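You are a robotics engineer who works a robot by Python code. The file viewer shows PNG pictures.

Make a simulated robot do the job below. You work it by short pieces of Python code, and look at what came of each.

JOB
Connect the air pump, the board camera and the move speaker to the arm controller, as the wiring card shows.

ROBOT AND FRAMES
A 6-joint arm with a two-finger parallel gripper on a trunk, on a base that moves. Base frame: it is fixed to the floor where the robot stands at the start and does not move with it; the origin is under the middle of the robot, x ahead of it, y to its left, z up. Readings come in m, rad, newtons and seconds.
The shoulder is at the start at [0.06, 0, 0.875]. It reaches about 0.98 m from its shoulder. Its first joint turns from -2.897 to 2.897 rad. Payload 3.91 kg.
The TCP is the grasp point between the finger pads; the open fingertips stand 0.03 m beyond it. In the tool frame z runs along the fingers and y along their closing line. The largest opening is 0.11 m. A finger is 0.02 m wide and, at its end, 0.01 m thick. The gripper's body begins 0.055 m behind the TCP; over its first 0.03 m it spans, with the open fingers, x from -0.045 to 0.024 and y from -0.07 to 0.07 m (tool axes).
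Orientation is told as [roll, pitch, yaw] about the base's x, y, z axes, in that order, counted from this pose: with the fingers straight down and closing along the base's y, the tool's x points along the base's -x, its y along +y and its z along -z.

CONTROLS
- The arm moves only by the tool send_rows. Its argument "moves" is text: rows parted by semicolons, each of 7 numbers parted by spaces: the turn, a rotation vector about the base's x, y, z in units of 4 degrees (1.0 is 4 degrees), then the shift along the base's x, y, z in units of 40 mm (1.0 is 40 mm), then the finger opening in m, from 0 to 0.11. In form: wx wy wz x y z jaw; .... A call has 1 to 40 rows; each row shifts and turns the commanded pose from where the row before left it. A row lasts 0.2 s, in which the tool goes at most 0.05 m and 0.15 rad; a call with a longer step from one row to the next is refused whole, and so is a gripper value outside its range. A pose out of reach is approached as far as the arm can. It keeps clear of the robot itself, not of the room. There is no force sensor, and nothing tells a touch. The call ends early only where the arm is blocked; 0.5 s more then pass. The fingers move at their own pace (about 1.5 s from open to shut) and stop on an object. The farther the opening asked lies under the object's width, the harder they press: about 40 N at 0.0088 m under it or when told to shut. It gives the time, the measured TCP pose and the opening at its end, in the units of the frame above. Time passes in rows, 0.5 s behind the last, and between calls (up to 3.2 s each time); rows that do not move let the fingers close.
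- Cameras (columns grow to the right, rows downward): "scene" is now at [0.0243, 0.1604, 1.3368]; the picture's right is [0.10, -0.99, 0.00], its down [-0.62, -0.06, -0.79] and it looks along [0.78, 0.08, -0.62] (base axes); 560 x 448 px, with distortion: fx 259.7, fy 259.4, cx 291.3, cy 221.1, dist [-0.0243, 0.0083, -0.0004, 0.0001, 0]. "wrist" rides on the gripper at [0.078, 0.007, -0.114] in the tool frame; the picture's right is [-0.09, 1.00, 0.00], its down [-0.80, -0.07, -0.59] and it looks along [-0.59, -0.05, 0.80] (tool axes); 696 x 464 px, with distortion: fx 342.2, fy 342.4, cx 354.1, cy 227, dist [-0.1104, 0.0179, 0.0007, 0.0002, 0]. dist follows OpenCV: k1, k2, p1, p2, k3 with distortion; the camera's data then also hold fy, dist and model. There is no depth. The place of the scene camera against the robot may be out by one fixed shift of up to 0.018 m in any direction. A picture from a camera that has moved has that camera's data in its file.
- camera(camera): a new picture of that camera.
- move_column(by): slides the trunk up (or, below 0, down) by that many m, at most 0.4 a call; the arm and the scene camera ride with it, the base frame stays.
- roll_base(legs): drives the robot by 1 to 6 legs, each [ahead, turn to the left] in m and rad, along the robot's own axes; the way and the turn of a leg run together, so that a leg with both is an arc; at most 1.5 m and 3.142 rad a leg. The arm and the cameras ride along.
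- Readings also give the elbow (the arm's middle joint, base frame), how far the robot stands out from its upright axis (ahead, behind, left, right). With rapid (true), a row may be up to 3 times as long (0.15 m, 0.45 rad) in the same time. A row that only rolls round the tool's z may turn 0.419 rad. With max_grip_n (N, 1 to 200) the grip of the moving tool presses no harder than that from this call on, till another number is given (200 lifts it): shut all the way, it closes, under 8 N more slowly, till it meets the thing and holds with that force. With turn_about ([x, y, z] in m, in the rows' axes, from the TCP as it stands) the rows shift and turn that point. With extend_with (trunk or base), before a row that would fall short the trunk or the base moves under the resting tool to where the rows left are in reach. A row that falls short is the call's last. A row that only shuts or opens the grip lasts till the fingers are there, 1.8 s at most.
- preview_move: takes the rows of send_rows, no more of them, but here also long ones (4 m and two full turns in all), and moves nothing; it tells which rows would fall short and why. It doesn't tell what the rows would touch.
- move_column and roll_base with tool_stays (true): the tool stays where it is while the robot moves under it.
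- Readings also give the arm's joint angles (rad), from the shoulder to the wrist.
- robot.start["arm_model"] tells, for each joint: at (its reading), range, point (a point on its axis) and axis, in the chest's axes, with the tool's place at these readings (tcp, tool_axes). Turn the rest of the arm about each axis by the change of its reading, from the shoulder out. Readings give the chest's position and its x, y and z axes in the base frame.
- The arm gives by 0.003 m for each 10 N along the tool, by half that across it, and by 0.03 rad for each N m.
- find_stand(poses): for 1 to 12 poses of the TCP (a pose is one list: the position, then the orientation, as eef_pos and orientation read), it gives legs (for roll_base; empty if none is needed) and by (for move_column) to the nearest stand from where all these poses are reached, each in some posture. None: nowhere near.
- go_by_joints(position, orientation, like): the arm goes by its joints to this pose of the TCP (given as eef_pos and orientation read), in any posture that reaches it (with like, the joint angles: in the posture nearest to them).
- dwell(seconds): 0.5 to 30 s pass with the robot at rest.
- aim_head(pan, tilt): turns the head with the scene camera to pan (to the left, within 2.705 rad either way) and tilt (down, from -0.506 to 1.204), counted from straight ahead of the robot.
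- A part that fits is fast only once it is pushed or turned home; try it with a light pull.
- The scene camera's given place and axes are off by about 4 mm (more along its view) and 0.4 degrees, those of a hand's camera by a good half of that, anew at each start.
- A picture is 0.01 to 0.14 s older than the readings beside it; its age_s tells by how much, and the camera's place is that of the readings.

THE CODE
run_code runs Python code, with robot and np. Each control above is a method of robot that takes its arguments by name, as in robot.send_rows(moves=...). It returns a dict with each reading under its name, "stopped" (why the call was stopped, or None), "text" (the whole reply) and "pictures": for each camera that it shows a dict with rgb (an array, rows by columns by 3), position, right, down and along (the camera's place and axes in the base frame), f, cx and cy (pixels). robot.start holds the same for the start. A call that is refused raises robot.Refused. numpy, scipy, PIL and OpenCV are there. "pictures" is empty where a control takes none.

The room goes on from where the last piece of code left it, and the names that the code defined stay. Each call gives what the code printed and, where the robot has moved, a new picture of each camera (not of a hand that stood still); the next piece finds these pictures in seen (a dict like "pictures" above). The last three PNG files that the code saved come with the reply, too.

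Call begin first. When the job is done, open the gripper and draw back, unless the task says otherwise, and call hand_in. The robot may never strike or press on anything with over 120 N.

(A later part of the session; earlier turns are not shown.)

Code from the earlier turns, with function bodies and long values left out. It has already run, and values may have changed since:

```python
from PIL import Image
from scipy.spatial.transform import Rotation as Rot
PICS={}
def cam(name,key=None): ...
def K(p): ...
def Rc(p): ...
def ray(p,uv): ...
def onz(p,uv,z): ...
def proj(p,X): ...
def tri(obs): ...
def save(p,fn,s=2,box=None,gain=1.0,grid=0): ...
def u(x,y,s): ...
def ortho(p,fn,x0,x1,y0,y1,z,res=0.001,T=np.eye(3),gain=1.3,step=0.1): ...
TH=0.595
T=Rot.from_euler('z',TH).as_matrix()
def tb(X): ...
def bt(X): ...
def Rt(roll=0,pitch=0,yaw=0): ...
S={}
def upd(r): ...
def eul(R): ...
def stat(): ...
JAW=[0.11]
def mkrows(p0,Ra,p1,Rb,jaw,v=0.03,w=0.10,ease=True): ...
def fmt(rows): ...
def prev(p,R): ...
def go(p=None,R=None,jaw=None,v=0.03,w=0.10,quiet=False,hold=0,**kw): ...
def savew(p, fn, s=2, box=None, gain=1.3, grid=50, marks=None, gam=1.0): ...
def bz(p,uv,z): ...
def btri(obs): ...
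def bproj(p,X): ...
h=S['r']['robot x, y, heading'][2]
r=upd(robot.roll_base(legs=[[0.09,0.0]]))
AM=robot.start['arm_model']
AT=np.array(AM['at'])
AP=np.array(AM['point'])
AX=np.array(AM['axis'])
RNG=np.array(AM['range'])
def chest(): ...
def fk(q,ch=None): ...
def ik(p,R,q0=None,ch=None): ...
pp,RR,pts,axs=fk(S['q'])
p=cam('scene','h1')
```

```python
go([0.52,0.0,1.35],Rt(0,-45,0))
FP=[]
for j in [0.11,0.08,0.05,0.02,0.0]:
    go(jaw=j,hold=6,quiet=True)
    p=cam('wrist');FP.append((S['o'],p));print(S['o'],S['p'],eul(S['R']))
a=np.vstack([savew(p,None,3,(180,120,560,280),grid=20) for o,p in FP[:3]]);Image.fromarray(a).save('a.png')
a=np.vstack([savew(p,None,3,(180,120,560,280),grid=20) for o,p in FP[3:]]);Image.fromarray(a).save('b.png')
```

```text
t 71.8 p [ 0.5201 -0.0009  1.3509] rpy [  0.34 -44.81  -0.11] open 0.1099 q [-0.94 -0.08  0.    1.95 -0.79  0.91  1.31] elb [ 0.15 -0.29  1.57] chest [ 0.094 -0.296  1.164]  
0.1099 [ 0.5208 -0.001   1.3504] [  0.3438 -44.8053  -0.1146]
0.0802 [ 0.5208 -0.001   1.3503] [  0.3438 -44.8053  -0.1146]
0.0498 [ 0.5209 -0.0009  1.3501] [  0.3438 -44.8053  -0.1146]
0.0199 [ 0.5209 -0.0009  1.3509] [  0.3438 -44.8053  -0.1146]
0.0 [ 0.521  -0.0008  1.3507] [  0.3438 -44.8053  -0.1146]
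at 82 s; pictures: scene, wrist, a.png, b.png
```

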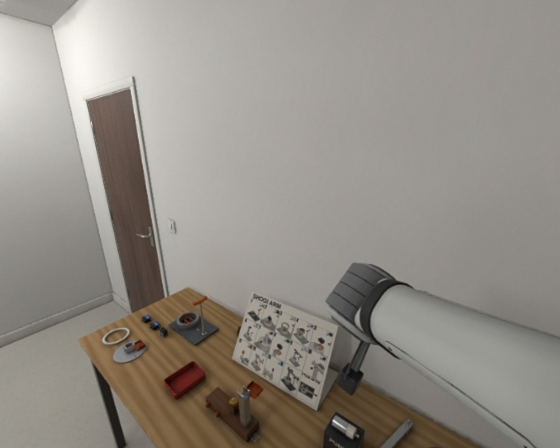

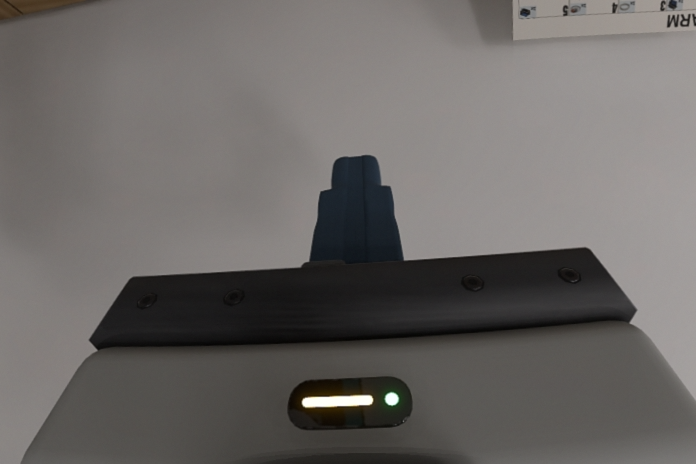

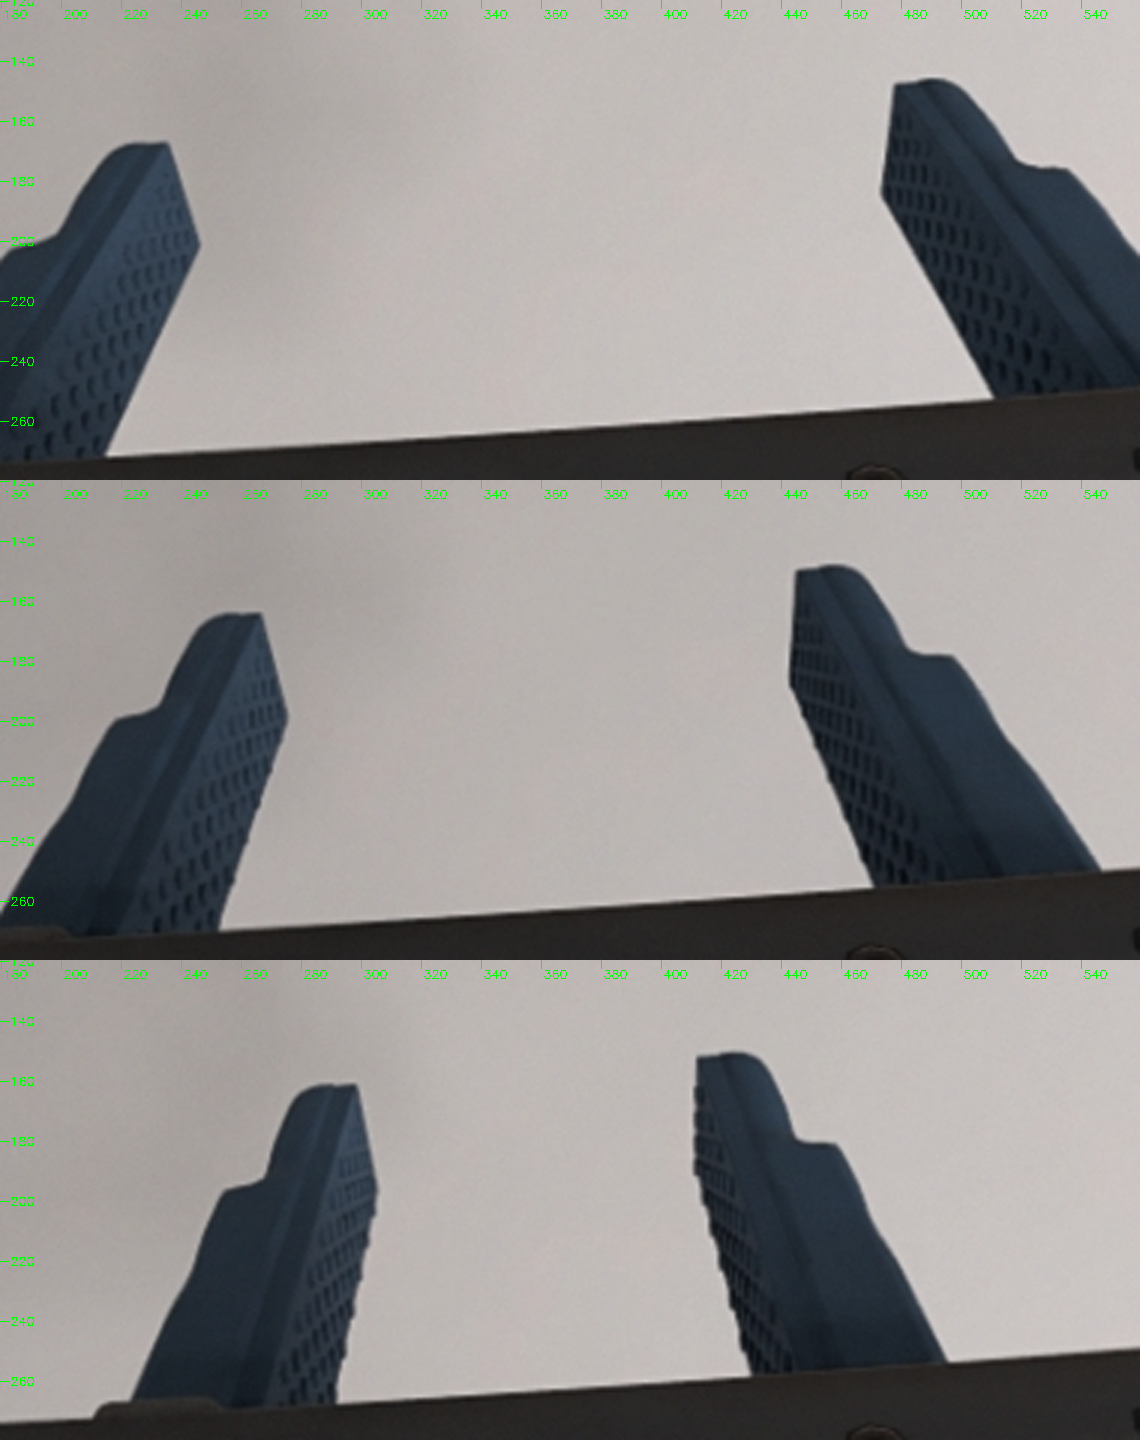

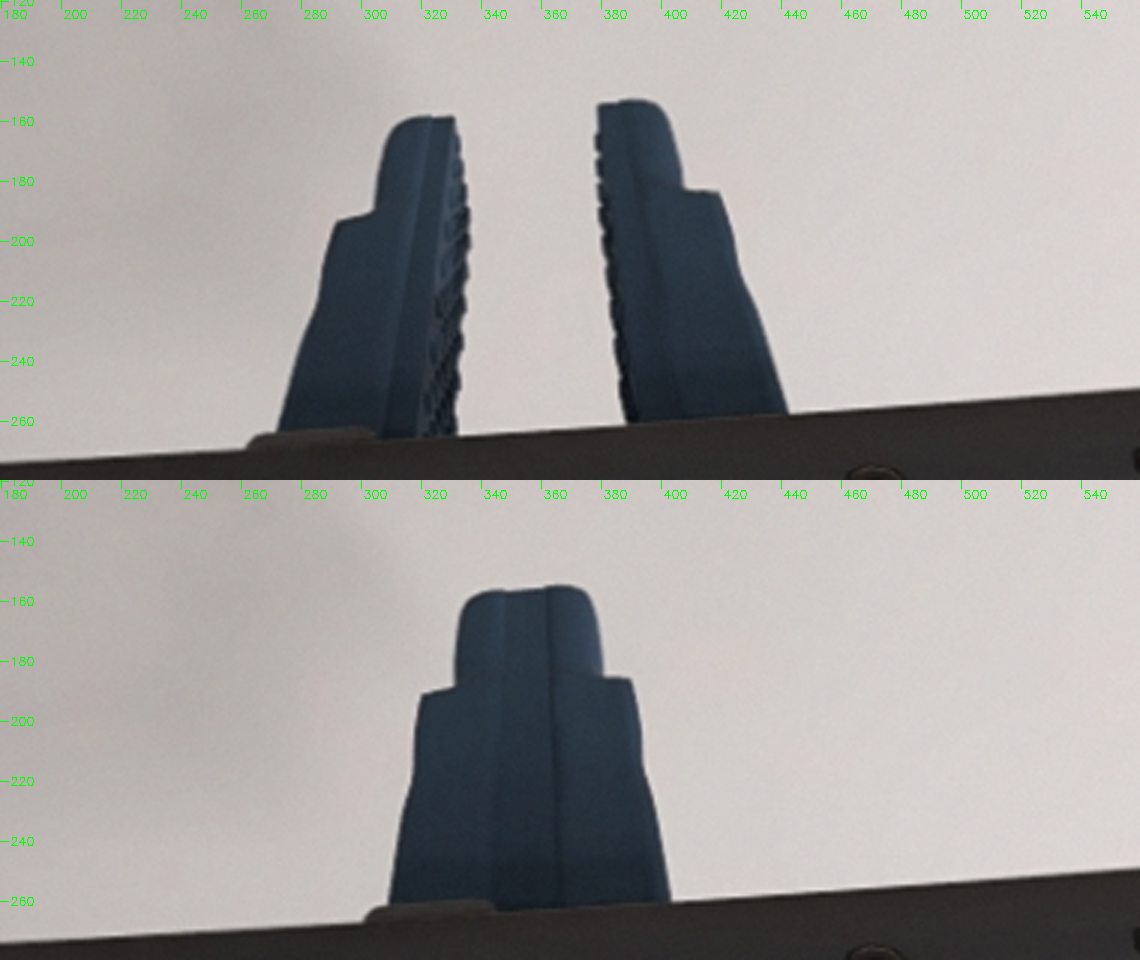

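```python
from scipy.optimize import least_squares
p=FP[-1][1]
# nominal hand-eye from picture data
Rn=S['R'].T@T.T@Rc(p); tn=S['R'].T@(tb(p['position'])-S['p']); print(Rn.T,tn)
U,_,Vt=np.linalg.svd(Rn);Rn=U@Vt
KW=K(p);DW=np.array(p['dist'])
def pcam(Xc):
    Xc=np.atleast_2d(Xc);x=Xc[:,0]/Xc[:,2];y=Xc[:,1]/Xc[:,2];r2=x*x+y*y;k1,k2,p1,p2,k3=DW;f=1+k1*r2+k2*r2*r2
    return np.stack([(x*f+2*p1*x*y+p2*(r2+2*x*x))*KW[0,0]+KW[0,2],(y*f+p1*(r2+2*y*y)+2*p2*x*y)*KW[1,1]+KW[1,2]],1)
def uz(x,y,s,x0,y0): return np.array([(x+.5)/s-.5+x0,(y+.5)/s-.5+y0])
FO=[(0.11,-1,1,168,143),(0.11,-1,-1,200,244),(0.11,1,1,895,84),(0.11,1,-1,881,194),(0.08,-1,1,262,133),(0.08,-1,-1,289,237),(0.08,1,1,796,90),(0.08,1,-1,790,206),(0.05,-1,1,357,124),(0.05,-1,-1,378,230),(0.05,1,1,696,96),(0.02,-1,1,455,116),(0.02,1,1,598,104)]
def fres(dt,dr,hw,gap):
    Rr=Rn@Rot.from_rotvec(dr).as_matrix()
    X=np.array([[sx*hw,sy*(o/2+gap),0.03] for o,sy,sx,_,_ in FO])
    return (pcam((X-tn-dt)@Rr)-np.array([uz(x,y,3,180,120) for *_,x,y in FO])).ravel()
s=least_squares(lambda x:np.r_[fres(x[:3],x[3:6],x[6],x[7]),x[3:6]/0.004*0.3,x[:3]/0.002*0.3],np.r_[np.zeros(6),0.01,0]);print(s.x,s.fun[:26].round(1))
# clearance model
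def boxpts(x,y,z,n=4):
    return np.array([[a,b,c] for a in np.linspace(*x,n) for b in np.linspace(*y,n) for c in np.linspace(*z,n)])
def armpts(q,o,ch=None):
    pp,RR,pts,axs=fk(q,ch);out={}
    L=lambda P:P@RR.T+pp
    out['finger']=(L(np.vstack([boxpts((-.011,.011),(s*o/2,s*(o/2+.011)),(0.0,.03),3) for s in(1,-1)]+[boxpts((-.012,.012),(s*o/2,s*(o/2+.016)),(-.055,0.012),4) for s in(1,-1)])),0)
    out['body']=(L(np.vstack([boxpts((-.033,.024),(-.07,.07),(-.12,-.052),6),boxpts((-.045,-.03),(-.03,.03),(-.12,-.06),3)])),0)
    out['cam']=(L(np.vstack([boxpts((.068,.107),(-.014,.026),(-.152,-.103)),boxpts((0.02,.08),(-.005,.018),(-.15,-.118))])),0)
    out['wrist']=(np.linspace(pp-RR[:,2]*.125,pts[5],6),.039)
    out['wristball']=(pts[5][None],.052)
    out['fore']=(np.linspace(pts[5],pts[4],16),.043)
    out['fore2']=(np.linspace(pts[4],pts[3],8),.062)
    out['upper']=(np.linspace(pts[3],pts[1],16),.062)
    return out
def OB(c,h,R=np.eye(3)): return (np.array(c,float),np.array(h,float),R)
def AB(a,b,z): return OB([np.mean(a),np.mean(b),np.mean(z)],[abs(a[1]-a[0])/2,abs(b[1]-b[0])/2,abs(z[1]-z[0])/2])
def SEG(p0,p1,hb,ht):
    p0=np.array(p0);p1=np.array(p1);d=p1-p0;L=np.linalg.norm(d);d=d/L;y=np.array([0,1.,0]);y=y-d*(y@d);y/=np.linalg.norm(y)
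    return OB((p0+p1)/2,[ht,hb,L/2],np.array([np.cross(y,d),y,d]).T)
OBS={'table':AB((.3,.9),(-2,2),(.7,.76)),'wall':AB((.9,1.2),(-2,2),(0,3)),
'card':SEG([.336,-.24,.762],[.489,-.24,1.024],.213,.003),
'ctl':AB((.62,.70),(-.362,-.062),(.76,.83)),'pump':AB((.62,.70),(.07,.175),(.76,.875)),'spk':AB((.62,.70),(-.5,-.428),(.76,.85)),'camdev':AB((.62,.70),(-.63,-.558),(.76,.865)),
'poster':AB((.70,.9),(.24,.7),(.76,1.02)),'jig':AB((.45,.56),(.33,.65),(.76,.95))}
def sdf(P,ob):
    c,h,R=ob;d=np.abs((P-c)@R)-h
    return np.linalg.norm(np.maximum(d,0),axis=1)+np.minimum(d.max(1),0)
def clear(q,o,ch=None):
    res={}
    for k,(P,r) in armpts(q,o,ch).items():
        for n,ob in OBS.items(): res[(k,n)]=sdf(P,ob).min()-r
    return res
def check(p1,R1,o=None,p0=None,Ra=None,q=None,ch=None,show=True,n=None):
    p0=S['p'] if p0 is None else np.array(p0,float);Ra=S['R'] if Ra is None else Ra;q=S['q'] if q is None else q;o=max(S['o'],JAW[0]) if o is None else o
    rv=Rot.from_matrix(R1@Ra.T).as_rotvec();p1=np.array(p1,float)
    n=n or max(1,int(max(np.linalg.norm(p1-p0)/.015,np.linalg.norm(rv)/.08)))
    best={};emax=0;q5=9
    for t in np.linspace(0,1,n+1)[1:]:
        q,e=ik(p0+(p1-p0)*t,Rot.from_rotvec(rv*t).as_matrix()@Ra,q,ch);emax=max(emax,e);q5=min(q5,abs(q[5]))
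        for k,v in clear(q,o,ch).items(): best[k]=min(best.get(k,9),v)
    top=sorted(best.items(),key=lambda kv:kv[1])[:4]
    if show: print('  chk ikerr %.4f minq5 %.2f q'%(emax,q5),q.round(2),[(k[0]+'/'+k[1],round(v*1000)) for k,v in top])
    return top,emax,q
def sgo(p,R=None,margin=0.012,jaw=None,**kw):
    R=S['R'] if R is None else R
    top,e,q=check(p,R,o=None if jaw is None else max(jaw,S['o']),show=False)
    if e>0.001 or top[0][1]<margin:
        check(p,R); raise RuntimeError('unsafe')
    return go(p,R,jaw=jaw,**kw)
go(jaw=0.11)
sgo([0.55,-0.2,1.2],Rt(0,0,0))
sgo([0.50,-0.60,1.15],Rt(0,0,60))
sgo([0.52,-0.62,0.95],Rt(0,-20,90))
p=cam('wrist','w7');savew(p,'a.png',2,gam=0.7,gain=1.1);
```

```text
[[-0.088   0.9961  0.0015]
 [-0.802  -0.0699 -0.5931]
 [-0.5907 -0.0534  0.8051]] [ 0.077   0.0074 -0.1146]
[-0.0018 -0.0016  0.0015 -0.0007 -0.0004 -0.002   0.0096  0.0008] [ 0.2 -0.6  0.3  0.4  0.1  0.1  0.2  0.5 -0.1 -0.2 -0.2  0.4  0.1  0.2
 -0.4 -1.5  0.  -0.  -0.   0.4  0.3  0.4 -0.2 -0.1 -0.3  0.2]
t 83.3 p [ 0.5203 -0.001   1.3505] rpy [  0.34 -44.81  -0.11] open 0.1099 q [-0.94 -0.08  0.    1.94 -0.79  0.91  1.31] elb [ 0.16 -0.29  1.57] chest [ 0.094 -0.296  1.164]  
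t 85.9 p [ 0.551  -0.2018  1.2005] rpy [-0.    0.17  0.23] open 0.1099 q [-0.25  0.09  0.    2.02  0.    1.04  0.23] elb [ 0.22 -0.28  1.56] chest [ 0.094 -0.296  1.164]  
t 89.3 p [ 0.4983 -0.5975  1.1488] rpy [-0.23 -0.23 59.87] open 0.1099 q [ 0.7   0.25  0.    1.96  0.    0.93 -1.77] elb [ 0.25 -0.39  1.54] chest [ 0.094 -0.296  1.164]  
t 91.4 p [ 0.5207 -0.6207  0.9513] rpy [  0.11 -19.77  89.9 ] open 0.1099 q [ 0.81  0.75  0.    1.8   0.31  0.87 -2.62] elb [ 0.36 -0.52  1.43] chest [ 0.094 -0.296  1.164]
at 91 s; pictures: scene, wrist, a.png
```

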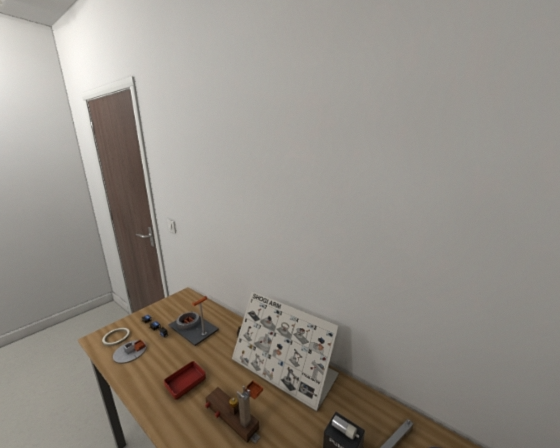

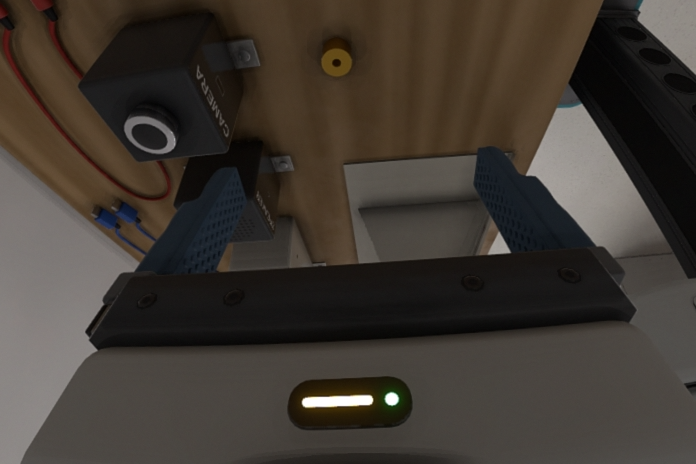

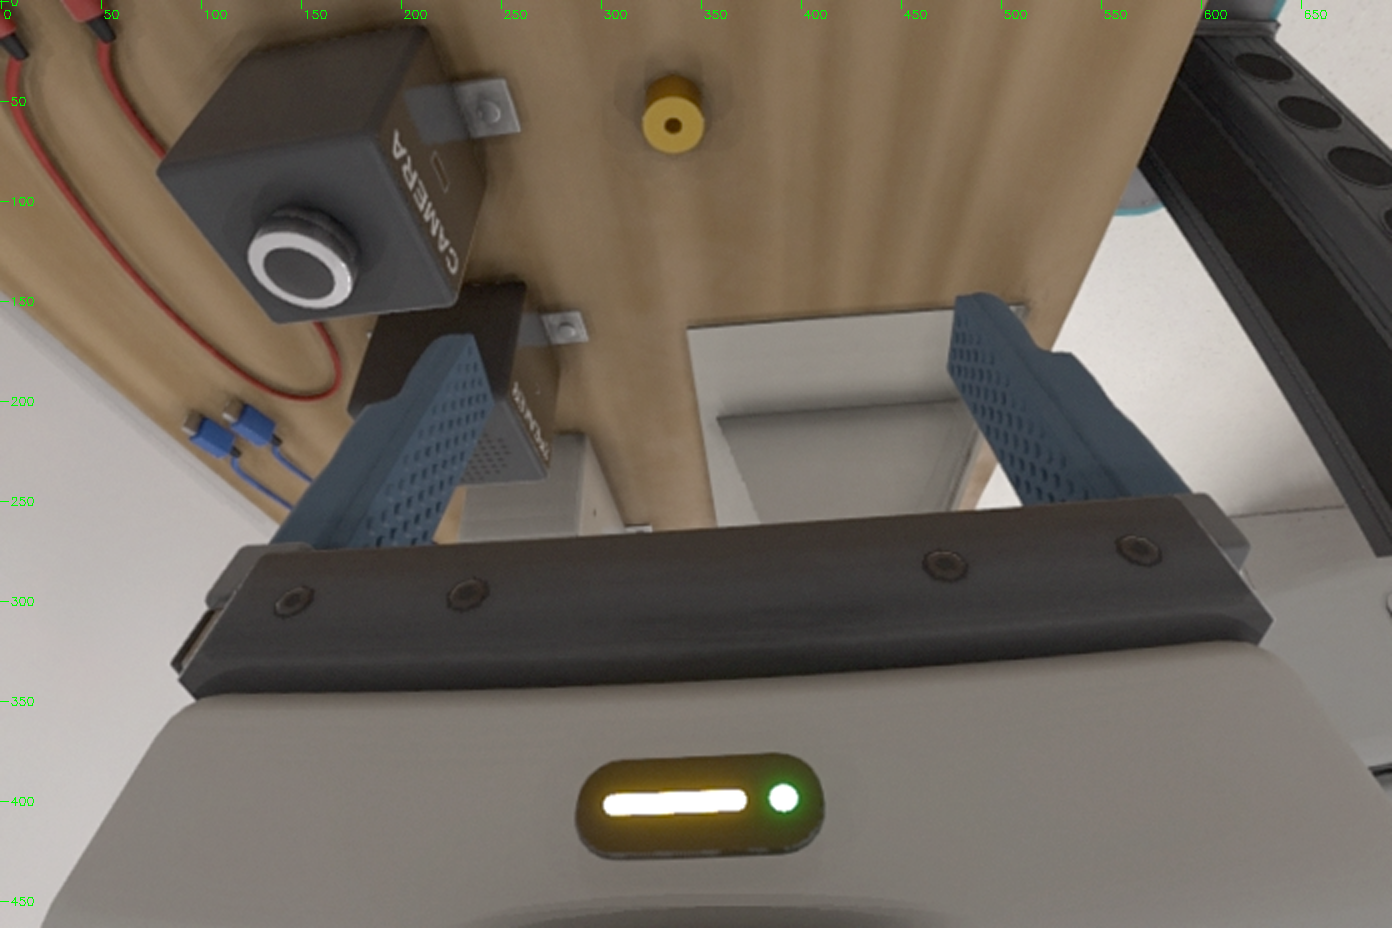

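```python
def wcam(key=None):
    r=robot.camera(camera='wrist');p=r['pictures']['wrist']
    if 'eef_pos' in r: upd(r)
    p['tp']=S['p'].copy();p['tR']=S['R'].copy();p['o']=S['o'];p['q']=S['q'].copy()
    if key: PICS[key]=p
    return p
sgo([0.56,-0.60,1.0],Rt(0,-45,80))
p=wcam('w8');savew(p,'a.png',2,gam=0.7,gain=1.1);
print(S['R'].T@(tb(p['position'])-S['p']),S['R'].T@T.T@Rc(p))
print(robot.camera(camera='wrist').keys())
```

```text
t 92.9 p [ 0.5592 -0.5992  0.9993] rpy [ -0.63 -45.09  80.21] open 0.1099 q [ 0.85  0.83  0.    1.62  0.61  1.3  -2.62] elb [ 0.36 -0.54  1.41] chest [ 0.094 -0.296  1.164]  
[ 0.0761  0.0048 -0.1145] [[-0.0865 -0.8007 -0.5927]
 [ 0.9962 -0.0715 -0.0489]
 [-0.0032 -0.5948  0.804 ]]
dict_keys(['stopped', 'text', 'taken', 'pictures'])
at 93 s; pictures: scene, wrist, a.png
```

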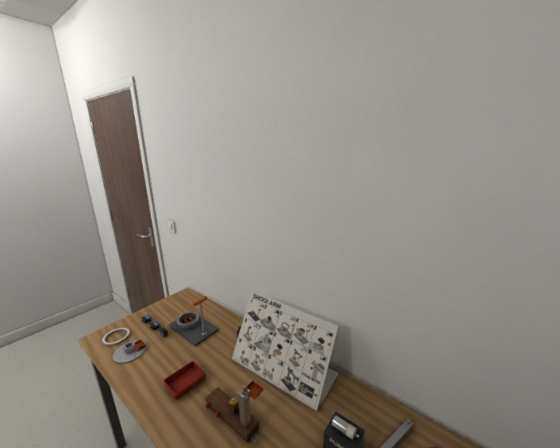

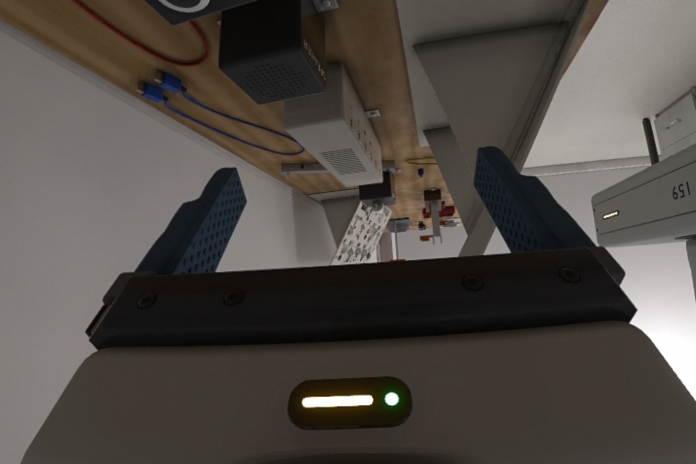

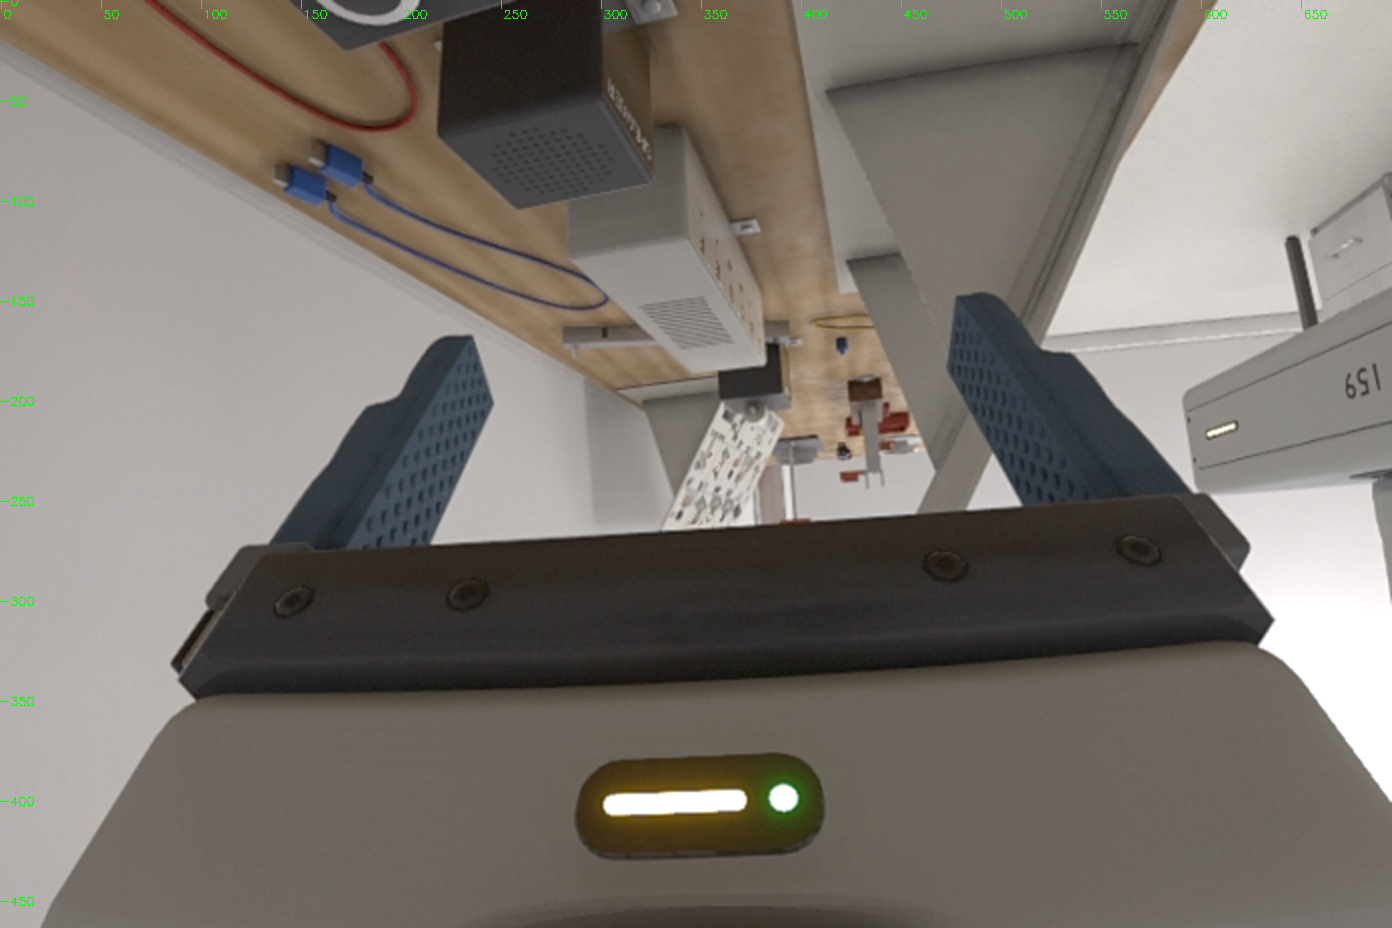

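```python
def onplane(p,uv,ax,val):
    o=tb(p['position']);d=tb(ray(p,uv));return o+d*(val-o[ax])/d[ax]
w7,w8=PICS['w7'],PICS['w8']
print(btri([(w7,u(718,418,2)),(w8,u(828,90,2))]))
for uv in [(828,90),(905,262),(950,355),(1138,42)]: print(onplane(w8,u(*uv,2),1,-0.371))
print(bz(w8,u(846,260,2),0.764))
for uv in [(846,260),(936,470)]: print(onplane(w8,u(*uv,2),1,-0.117))
for uv in [(1120,160),(1046,340),(968,508)]: print(onplane(w8,u(*uv,2),1,-0.453))
print(bz(w7,u(687,328,2),0.764),bz(w7,u(1025,306,2),0.764))
for uv in [(1183,398),(1197,490)]: print('plat',onplane(w8,u(*uv,2),0,0.26))
for k in ['w8']:
    p=PICS[k];pp,RR,_,_=fk(p['q']);print(RR.T@(tb(p['position'])-pp),Rot.from_matrix(Rn.T@RR.T@T.T@Rc(p)).as_rotvec())
```

```text
(array([ 0.5303, -0.3929,  0.7783]), [array([-0.1,  0.5]), array([ 0.1, -0.5])])
[ 0.5305 -0.371   0.763 ]
[ 0.4999 -0.371   0.8764]
[ 0.4827 -0.371   0.9305]
[ 0.3572 -0.371   0.7625]
[ 0.5315 -0.124   0.764 ]
[ 0.5315 -0.117   0.761 ]
[ 0.4719 -0.117   0.9639]
[ 0.4149 -0.453   0.8772]
[ 0.4559 -0.453   0.9503]
[ 0.4932 -0.453   1.0138]
[ 0.5419 -0.4595  0.764 ] [ 0.3542 -0.4575  0.764 ]
plat [ 0.26   -0.1163  0.9206]
plat [ 0.26   -0.116   0.9987]
[ 0.0758  0.0048 -0.1145] [-0.0022  0.0031  0.0001]
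at 93 s; pictures: none, as the robot has not moved
```

```python
OBS['card']=SEG([.348,-.247,.762],[.498,-.247,1.024],.213,.003)
OBS['gusL']=SEG([.531-.02,-.12,.763-.006],[.468-.02,-.12,.98-.006],.004,.021)
OBS['gusR']=SEG([.531-.02,-.371,.763-.006],[.468-.02,-.371,.98-.006],.004,.021)
def wcam(key=None,dw=0.5):
    if dw: upd(robot.dwell(seconds=dw))
    p=robot.camera(camera='wrist')['pictures']['wrist']
    p['tp']=S['p'].copy();p['tR']=S['R'].copy();p['o']=S['o'];p['q']=S['q'].copy();p['ch']=chest()
    if key: PICS[key]=p
    return p
def he(p): return p['tR'].T@(tb(p['position'])-p['tp']),Rot.from_matrix(Rn.T@p['tR'].T@T.T@Rc(p)).as_rotvec()
print(he(wcam()));stat()
upd(robot.aim_head(pan=-0.1,tilt=0.95))
sgo([0.58,-0.62,1.0],Rt(0,0,50))
p=wcam('c0');print(he(p))
sgo([0.56,-0.60,0.93],Rt(0,0,0))
p=wcam('c1');print(he(p));savew(p,'a.png',2,gam=0.6,gain=1.1)
sgo([0.565,-0.54,0.87],Rt(0,0,0))
p=wcam('c2');print(he(p));savew(p,'b.png',2,gam=0.6,gain=1.1);
```

```text
(array([ 0.076 ,  0.0048, -0.1145]), array([-0.0019,  0.005 ,  0.0013]))
t 93.4 p [ 0.5593 -0.5991  0.999 ] rpy [ -0.63 -45.09  80.21] open 0.1099 q [ 0.85  0.83  0.    1.63  0.61  1.3  -2.62] elb [ 0.36 -0.54  1.41] chest [ 0.094 -0.296  1.164]  
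t 97.4 p [ 0.581  -0.6215  1.0017] rpy [ 0.17 -0.52 49.56] open 0.1099 q [ 0.64  0.64  0.    1.8   0.01  0.7  -1.53] elb [ 0.37 -0.46  1.46] chest [ 0.094 -0.296  1.164]  
(array([ 0.0773,  0.0057, -0.1125]), array([-0.0002,  0.0004, -0.0007]))
t 100.3 p [ 0.5606 -0.5995  0.9293] rpy [ 0.06  0.29 -0.06] open 0.1099 q [ 0.62  0.73  0.    1.91 -0.    0.51 -0.64] elb [ 0.39 -0.47  1.44] chest [ 0.094 -0.296  1.164]  
(array([ 0.0774,  0.0061, -0.1134]), array([-0.0022,  0.0021,  0.0021]))
t 102.0 p [ 0.565  -0.5406  0.8685] rpy [-0.11  0.23  0.06] open 0.1099 q [ 0.52  0.82  0.    1.98 -0.01  0.34 -0.52] elb [ 0.43 -0.46  1.41] chest [ 0.094 -0.296  1.164]  
(array([ 0.0756,  0.0076, -0.1128]), array([-0.0025,  0.0006,  0.0006]))
at 103 s; pictures: scene, wrist, a.png, b.png
```

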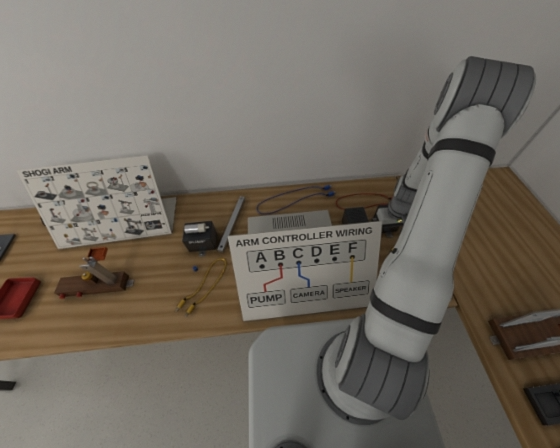

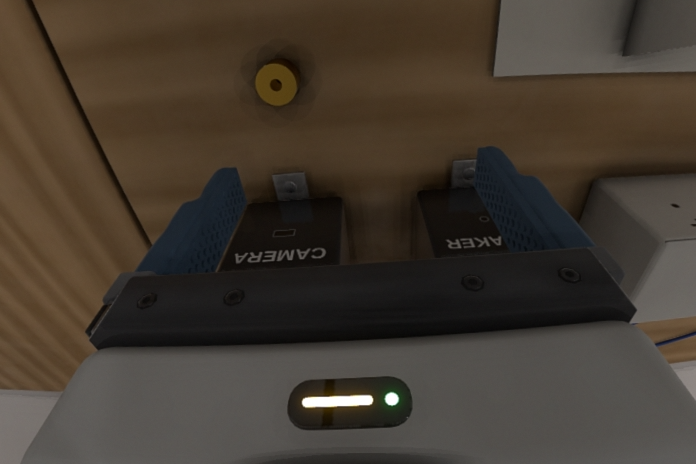

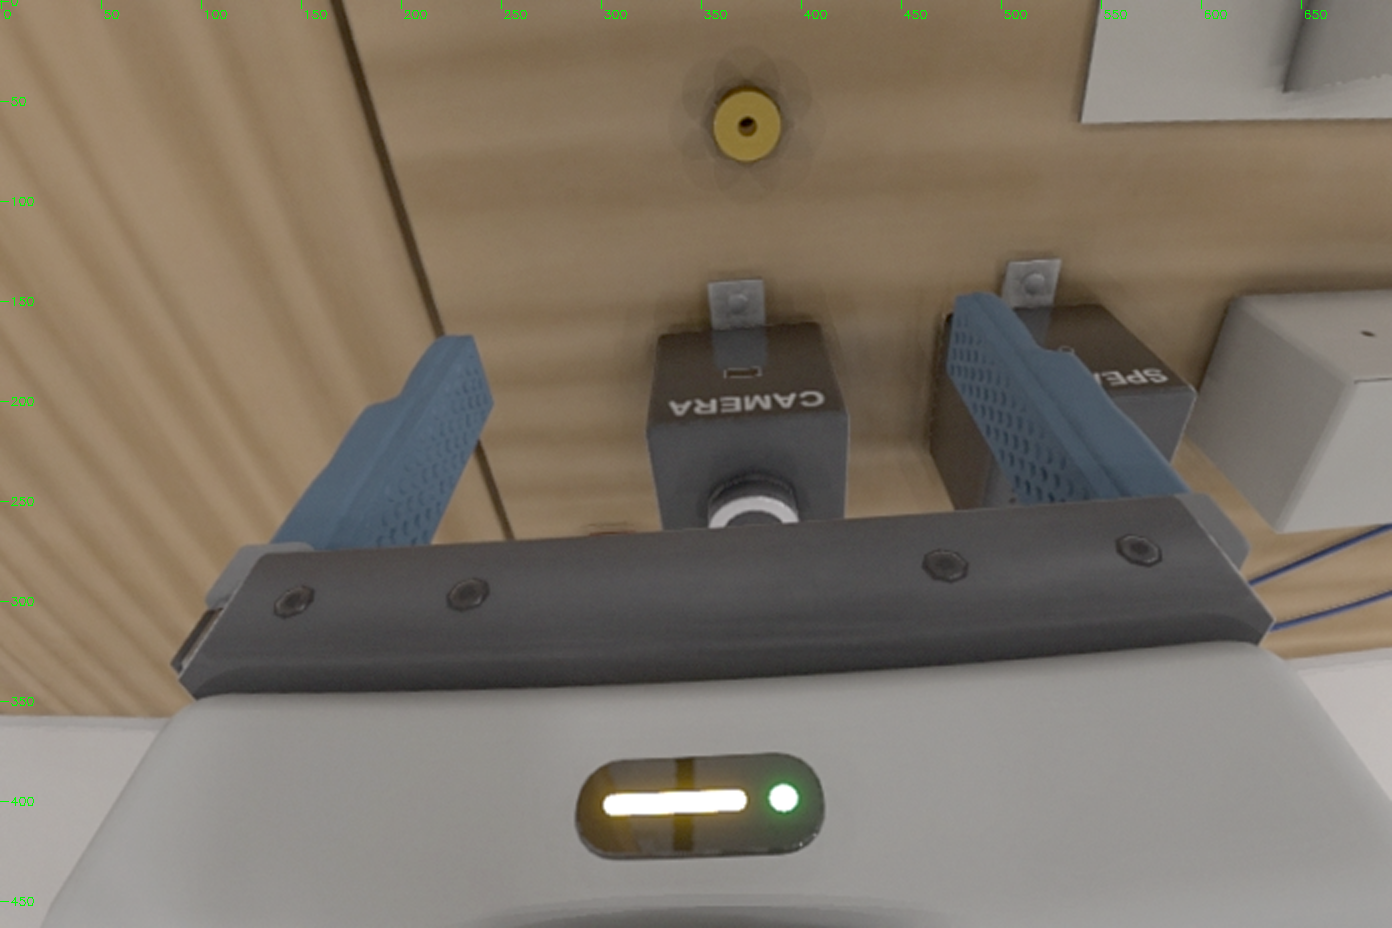

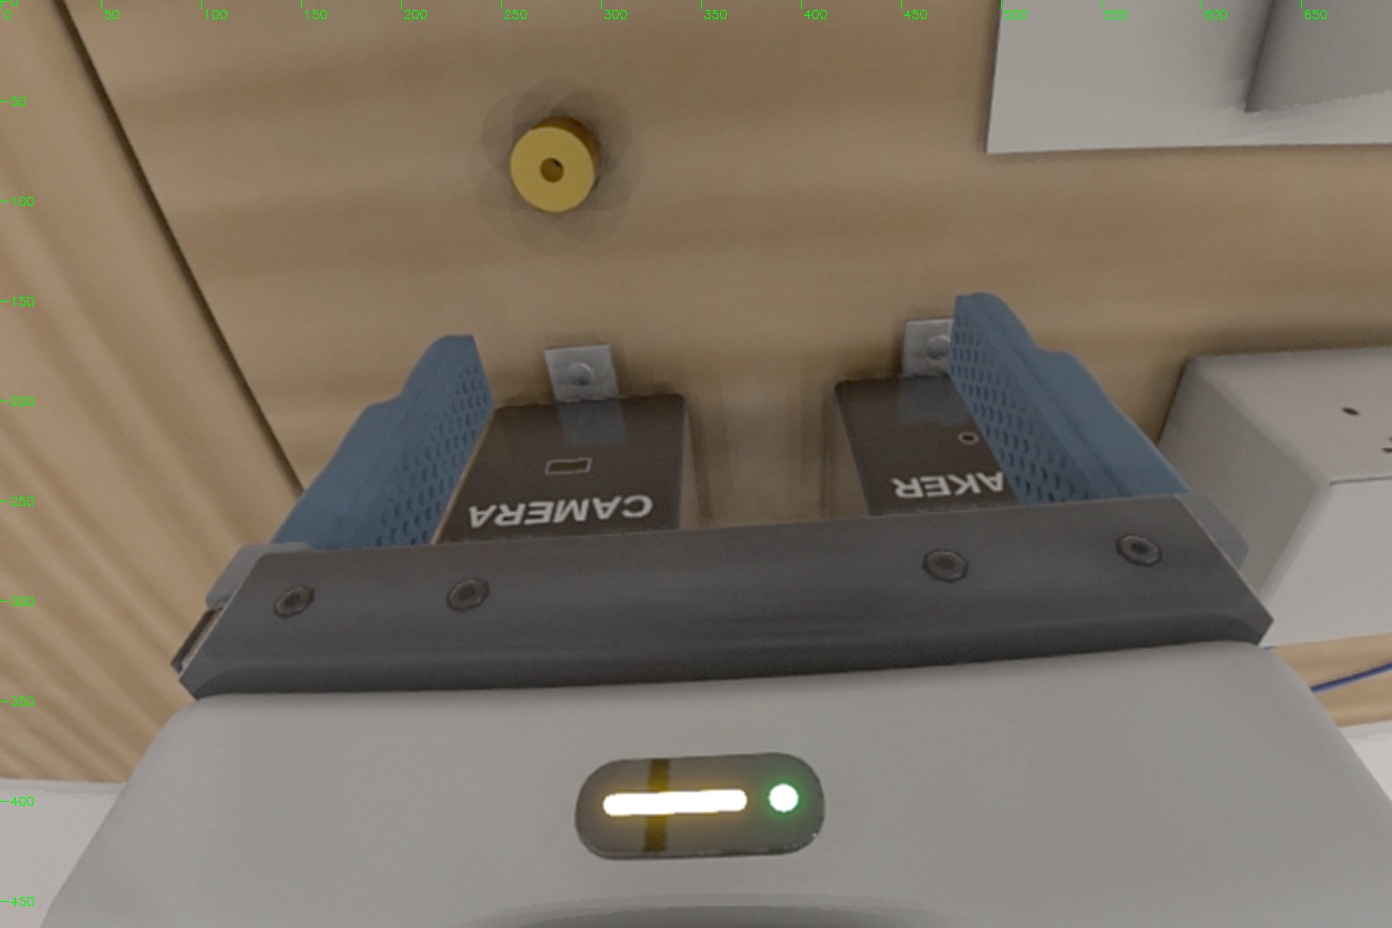

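```python
c0,Rch=chest()
for h in [1.164,1.12,1.08]:
    ch=(np.array([c0[0],c0[1],h]),Rch);print(h)
    for nm,b in [('pump',.12),('B',-.137),('C',-.187),('F',-.337),('spk',-.465),('cam',-.595)]:
        q,e=ik([0.586,b,0.818],Rt(),ch=ch);c=clear(q,0.012,ch)
        print(nm,q.round(2),[(k[0]+'/'+k[1],round(v*1000)) for k,v in sorted(c.items(),key=lambda kv:kv[1]) if k[0]!='finger'][:4])
```

```text
1.164
pump [-0.78  1.09  0.    1.49 -0.    0.56  0.77] [('body/pump', 1), ('wrist/pump', 37), ('cam/pump', 81), ('body/poster', 95)]
B [-0.37  0.92  0.    1.99 -0.    0.22  0.35] [('cam/gusL', 0), ('cam/card', 7), ('wristball/card', 33), ('body/ctl', 40)]
C [-0.26  0.91  0.    2.04 -0.    0.19  0.25] [('cam/card', 7), ('wristball/card', 33), ('cam/gusL', 37), ('body/ctl', 40)]
F [ 0.08  0.9   0.    2.08 -0.    0.16 -0.09] [('cam/card', 7), ('cam/gusR', 16), ('body/spk', 29), ('wristball/card', 33)]
spk [ 0.36  0.93  0.    1.99  0.    0.23 -0.37] [('cam/card', 7), ('body/spk', 20), ('body/camdev', 24), ('wristball/card', 34)]
cam [ 0.59  0.99  0.    1.78  0.    0.37 -0.6 ] [('body/camdev', 5), ('body/spk', 32), ('wrist/camdev', 46), ('cam/camdev', 89)]
1.12
pump [-0.78  1.    0.    1.53 -0.    0.61  0.77] [('body/pump', 1), ('wrist/pump', 37), ('cam/pump', 81), ('body/poster', 95)]
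B [-0.37  0.82  0.    2.03 -0.    0.29  0.35] [('cam/gusL', 0), ('cam/card', 7), ('wristball/card', 33), ('fore/card', 40)]
C [-0.26  0.8   0.    2.08 -0.    0.26  0.25] [('cam/card', 7), ('wristball/card', 33), ('cam/gusL', 37), ('fore/card', 40)]
F [ 0.08  0.79  0.    2.11 -0.    0.23 -0.09] [('cam/card', 7), ('cam/gusR', 16), ('body/spk', 29), ('wristball/card', 33)]
spk [ 0.36  0.82  0.    2.02  0.    0.3  -0.37] [('cam/card', 7), ('body/spk', 20), ('body/camdev', 24), ('wristball/card', 34)]
cam [ 0.59  0.89  0.    1.82  0.    0.44 -0.6 ] [('body/camdev', 5), ('body/spk', 32), ('wrist/camdev', 46), ('cam/camdev', 89)]
1.08
pump [-0.78  0.93  0.    1.55 -0.    0.67  0.77] [('body/pump', 1), ('wrist/pump', 37), ('cam/pump', 81), ('body/poster', 95)]
B [-0.37  0.72  0.    2.05 -0.    0.37  0.35] [('cam/gusL', 0), ('cam/card', 7), ('wristball/card', 33), ('fore/card', 38)]
C [-0.26  0.71  0.    2.1  -0.    0.34  0.25] [('cam/card', 7), ('wristball/card', 33), ('cam/gusL', 37), ('fore/card', 38)]
F [ 0.08  0.69  0.    2.14 -0.    0.31 -0.09] [('cam/card', 7), ('cam/gusR', 16), ('body/spk', 29), ('wristball/card', 33)]
spk [ 0.36  0.73  0.    2.04  0.    0.37 -0.37] [('cam/card', 7), ('body/spk', 20), ('body/camdev', 24), ('wristball/card', 34)]
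cam [ 0.59  0.81  0.    1.84  0.    0.5  -0.6 ] [('body/camdev', 5), ('body/spk', 32), ('wrist/camdev', 46), ('cam/camdev', 89)]
at 103 s; pictures: none, as the robot has not moved
```

```python
sgo([0.57,-0.54,0.92],Rt(0,12,0))
upd(robot.move_column(by=-0.085,tool_stays=True));stat()
p=wcam('c3')
OBS['spk']=AB((.62,.70),(-.505,-.428),(.76,.85))
go(jaw=0.08,hold=3)
sgo([0.585,-0.53,0.87],Rt(0,15,0))
for i,(b,z) in enumerate([(-0.46,0.87),(-0.38,0.87),(-0.30,0.86),(-0.22,0.86),(-0.16,0.86)]):
    sgo([0.585,b,z],Rt(0,15,0),v=0.02,margin=0.01)
    p=wcam(f'c{4+i}')
savew(PICS['c4'],'a.png',2,gam=0.7,gain=1.1);savew(PICS['c6'],'b.png',2,gam=0.7,gain=1.1);savew(PICS['c8'],'c.png',2,gam=0.7,gain=1.1);
```

```text
t 103.7 p [ 0.5709 -0.5397  0.9227] rpy [-0.23 11.75  0.17] open 0.1099 q [ 0.47  0.77  0.    1.86 -0.15  0.7  -0.36] elb [ 0.42 -0.44  1.43] chest [ 0.094 -0.296  1.164]  
t 105.6 p [ 0.5712 -0.5398  0.9228] rpy [-0.23 11.75  0.17] open 0.1099 q [ 0.47  0.61  0.    1.86 -0.13  0.86 -0.39] elb [ 0.38 -0.42  1.39] chest [ 0.094 -0.297  1.081]  
t 107.4 p [ 0.5698 -0.5401  0.9219] rpy [-0.23 11.8   0.17] open 0.08 q [ 0.47  0.61  0.    1.87 -0.13  0.86 -0.39] elb [ 0.38 -0.42  1.39] chest [ 0.094 -0.298  1.081]  
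t 108.3 p [ 0.5879 -0.529   0.8673] rpy [ 0.17 15.18  0.17] open 0.08 q [ 0.43  0.74  0.    1.8  -0.15  0.85 -0.34] elb [ 0.42 -0.43  1.35] chest [ 0.094 -0.297  1.081]  
t 109.6 p [ 0.5829 -0.4601  0.8705] rpy [ 0.06 14.95 -0.4 ] open 0.08 q [ 0.31  0.69  0.    1.9  -0.11  0.8  -0.23] elb [ 0.42 -0.39  1.37] chest [ 0.094 -0.297  1.081]  
t 111.7 p [ 0.5846 -0.38    0.8705] rpy [-0.06 15.07 -0.  ] open 0.08 q [ 0.16  0.66  0.    1.96 -0.06  0.77 -0.12] elb [ 0.43 -0.34  1.37] chest [ 0.094 -0.297  1.081]  
t 113.9 p [ 0.5838 -0.2991  0.8608] rpy [ 0.06 14.95  0.17] open 0.08 q [-0.01  0.68  0.    1.99 -0.    0.74 -0.  ] elb [ 0.43 -0.3   1.37] chest [ 0.094 -0.297  1.081]  
t 115.8 p [ 0.587  -0.2203  0.8604] rpy [ 0.06 14.95  0.17] open 0.08 q [-0.17  0.69  0.    1.96  0.06  0.75  0.11] elb [ 0.43 -0.25  1.37] chest [ 0.094 -0.297  1.081]  
t 117.6 p [ 0.5841 -0.1588  0.8594] rpy [ 0.06 15.13 -0.  ] open 0.08 q [-0.29  0.7   0.    1.92  0.1   0.77  0.19] elb [ 0.43 -0.22  1.36] chest [ 0.094 -0.297  1.081]
at 118 s; pictures: scene, wrist, a.png, b.png, c.png
```

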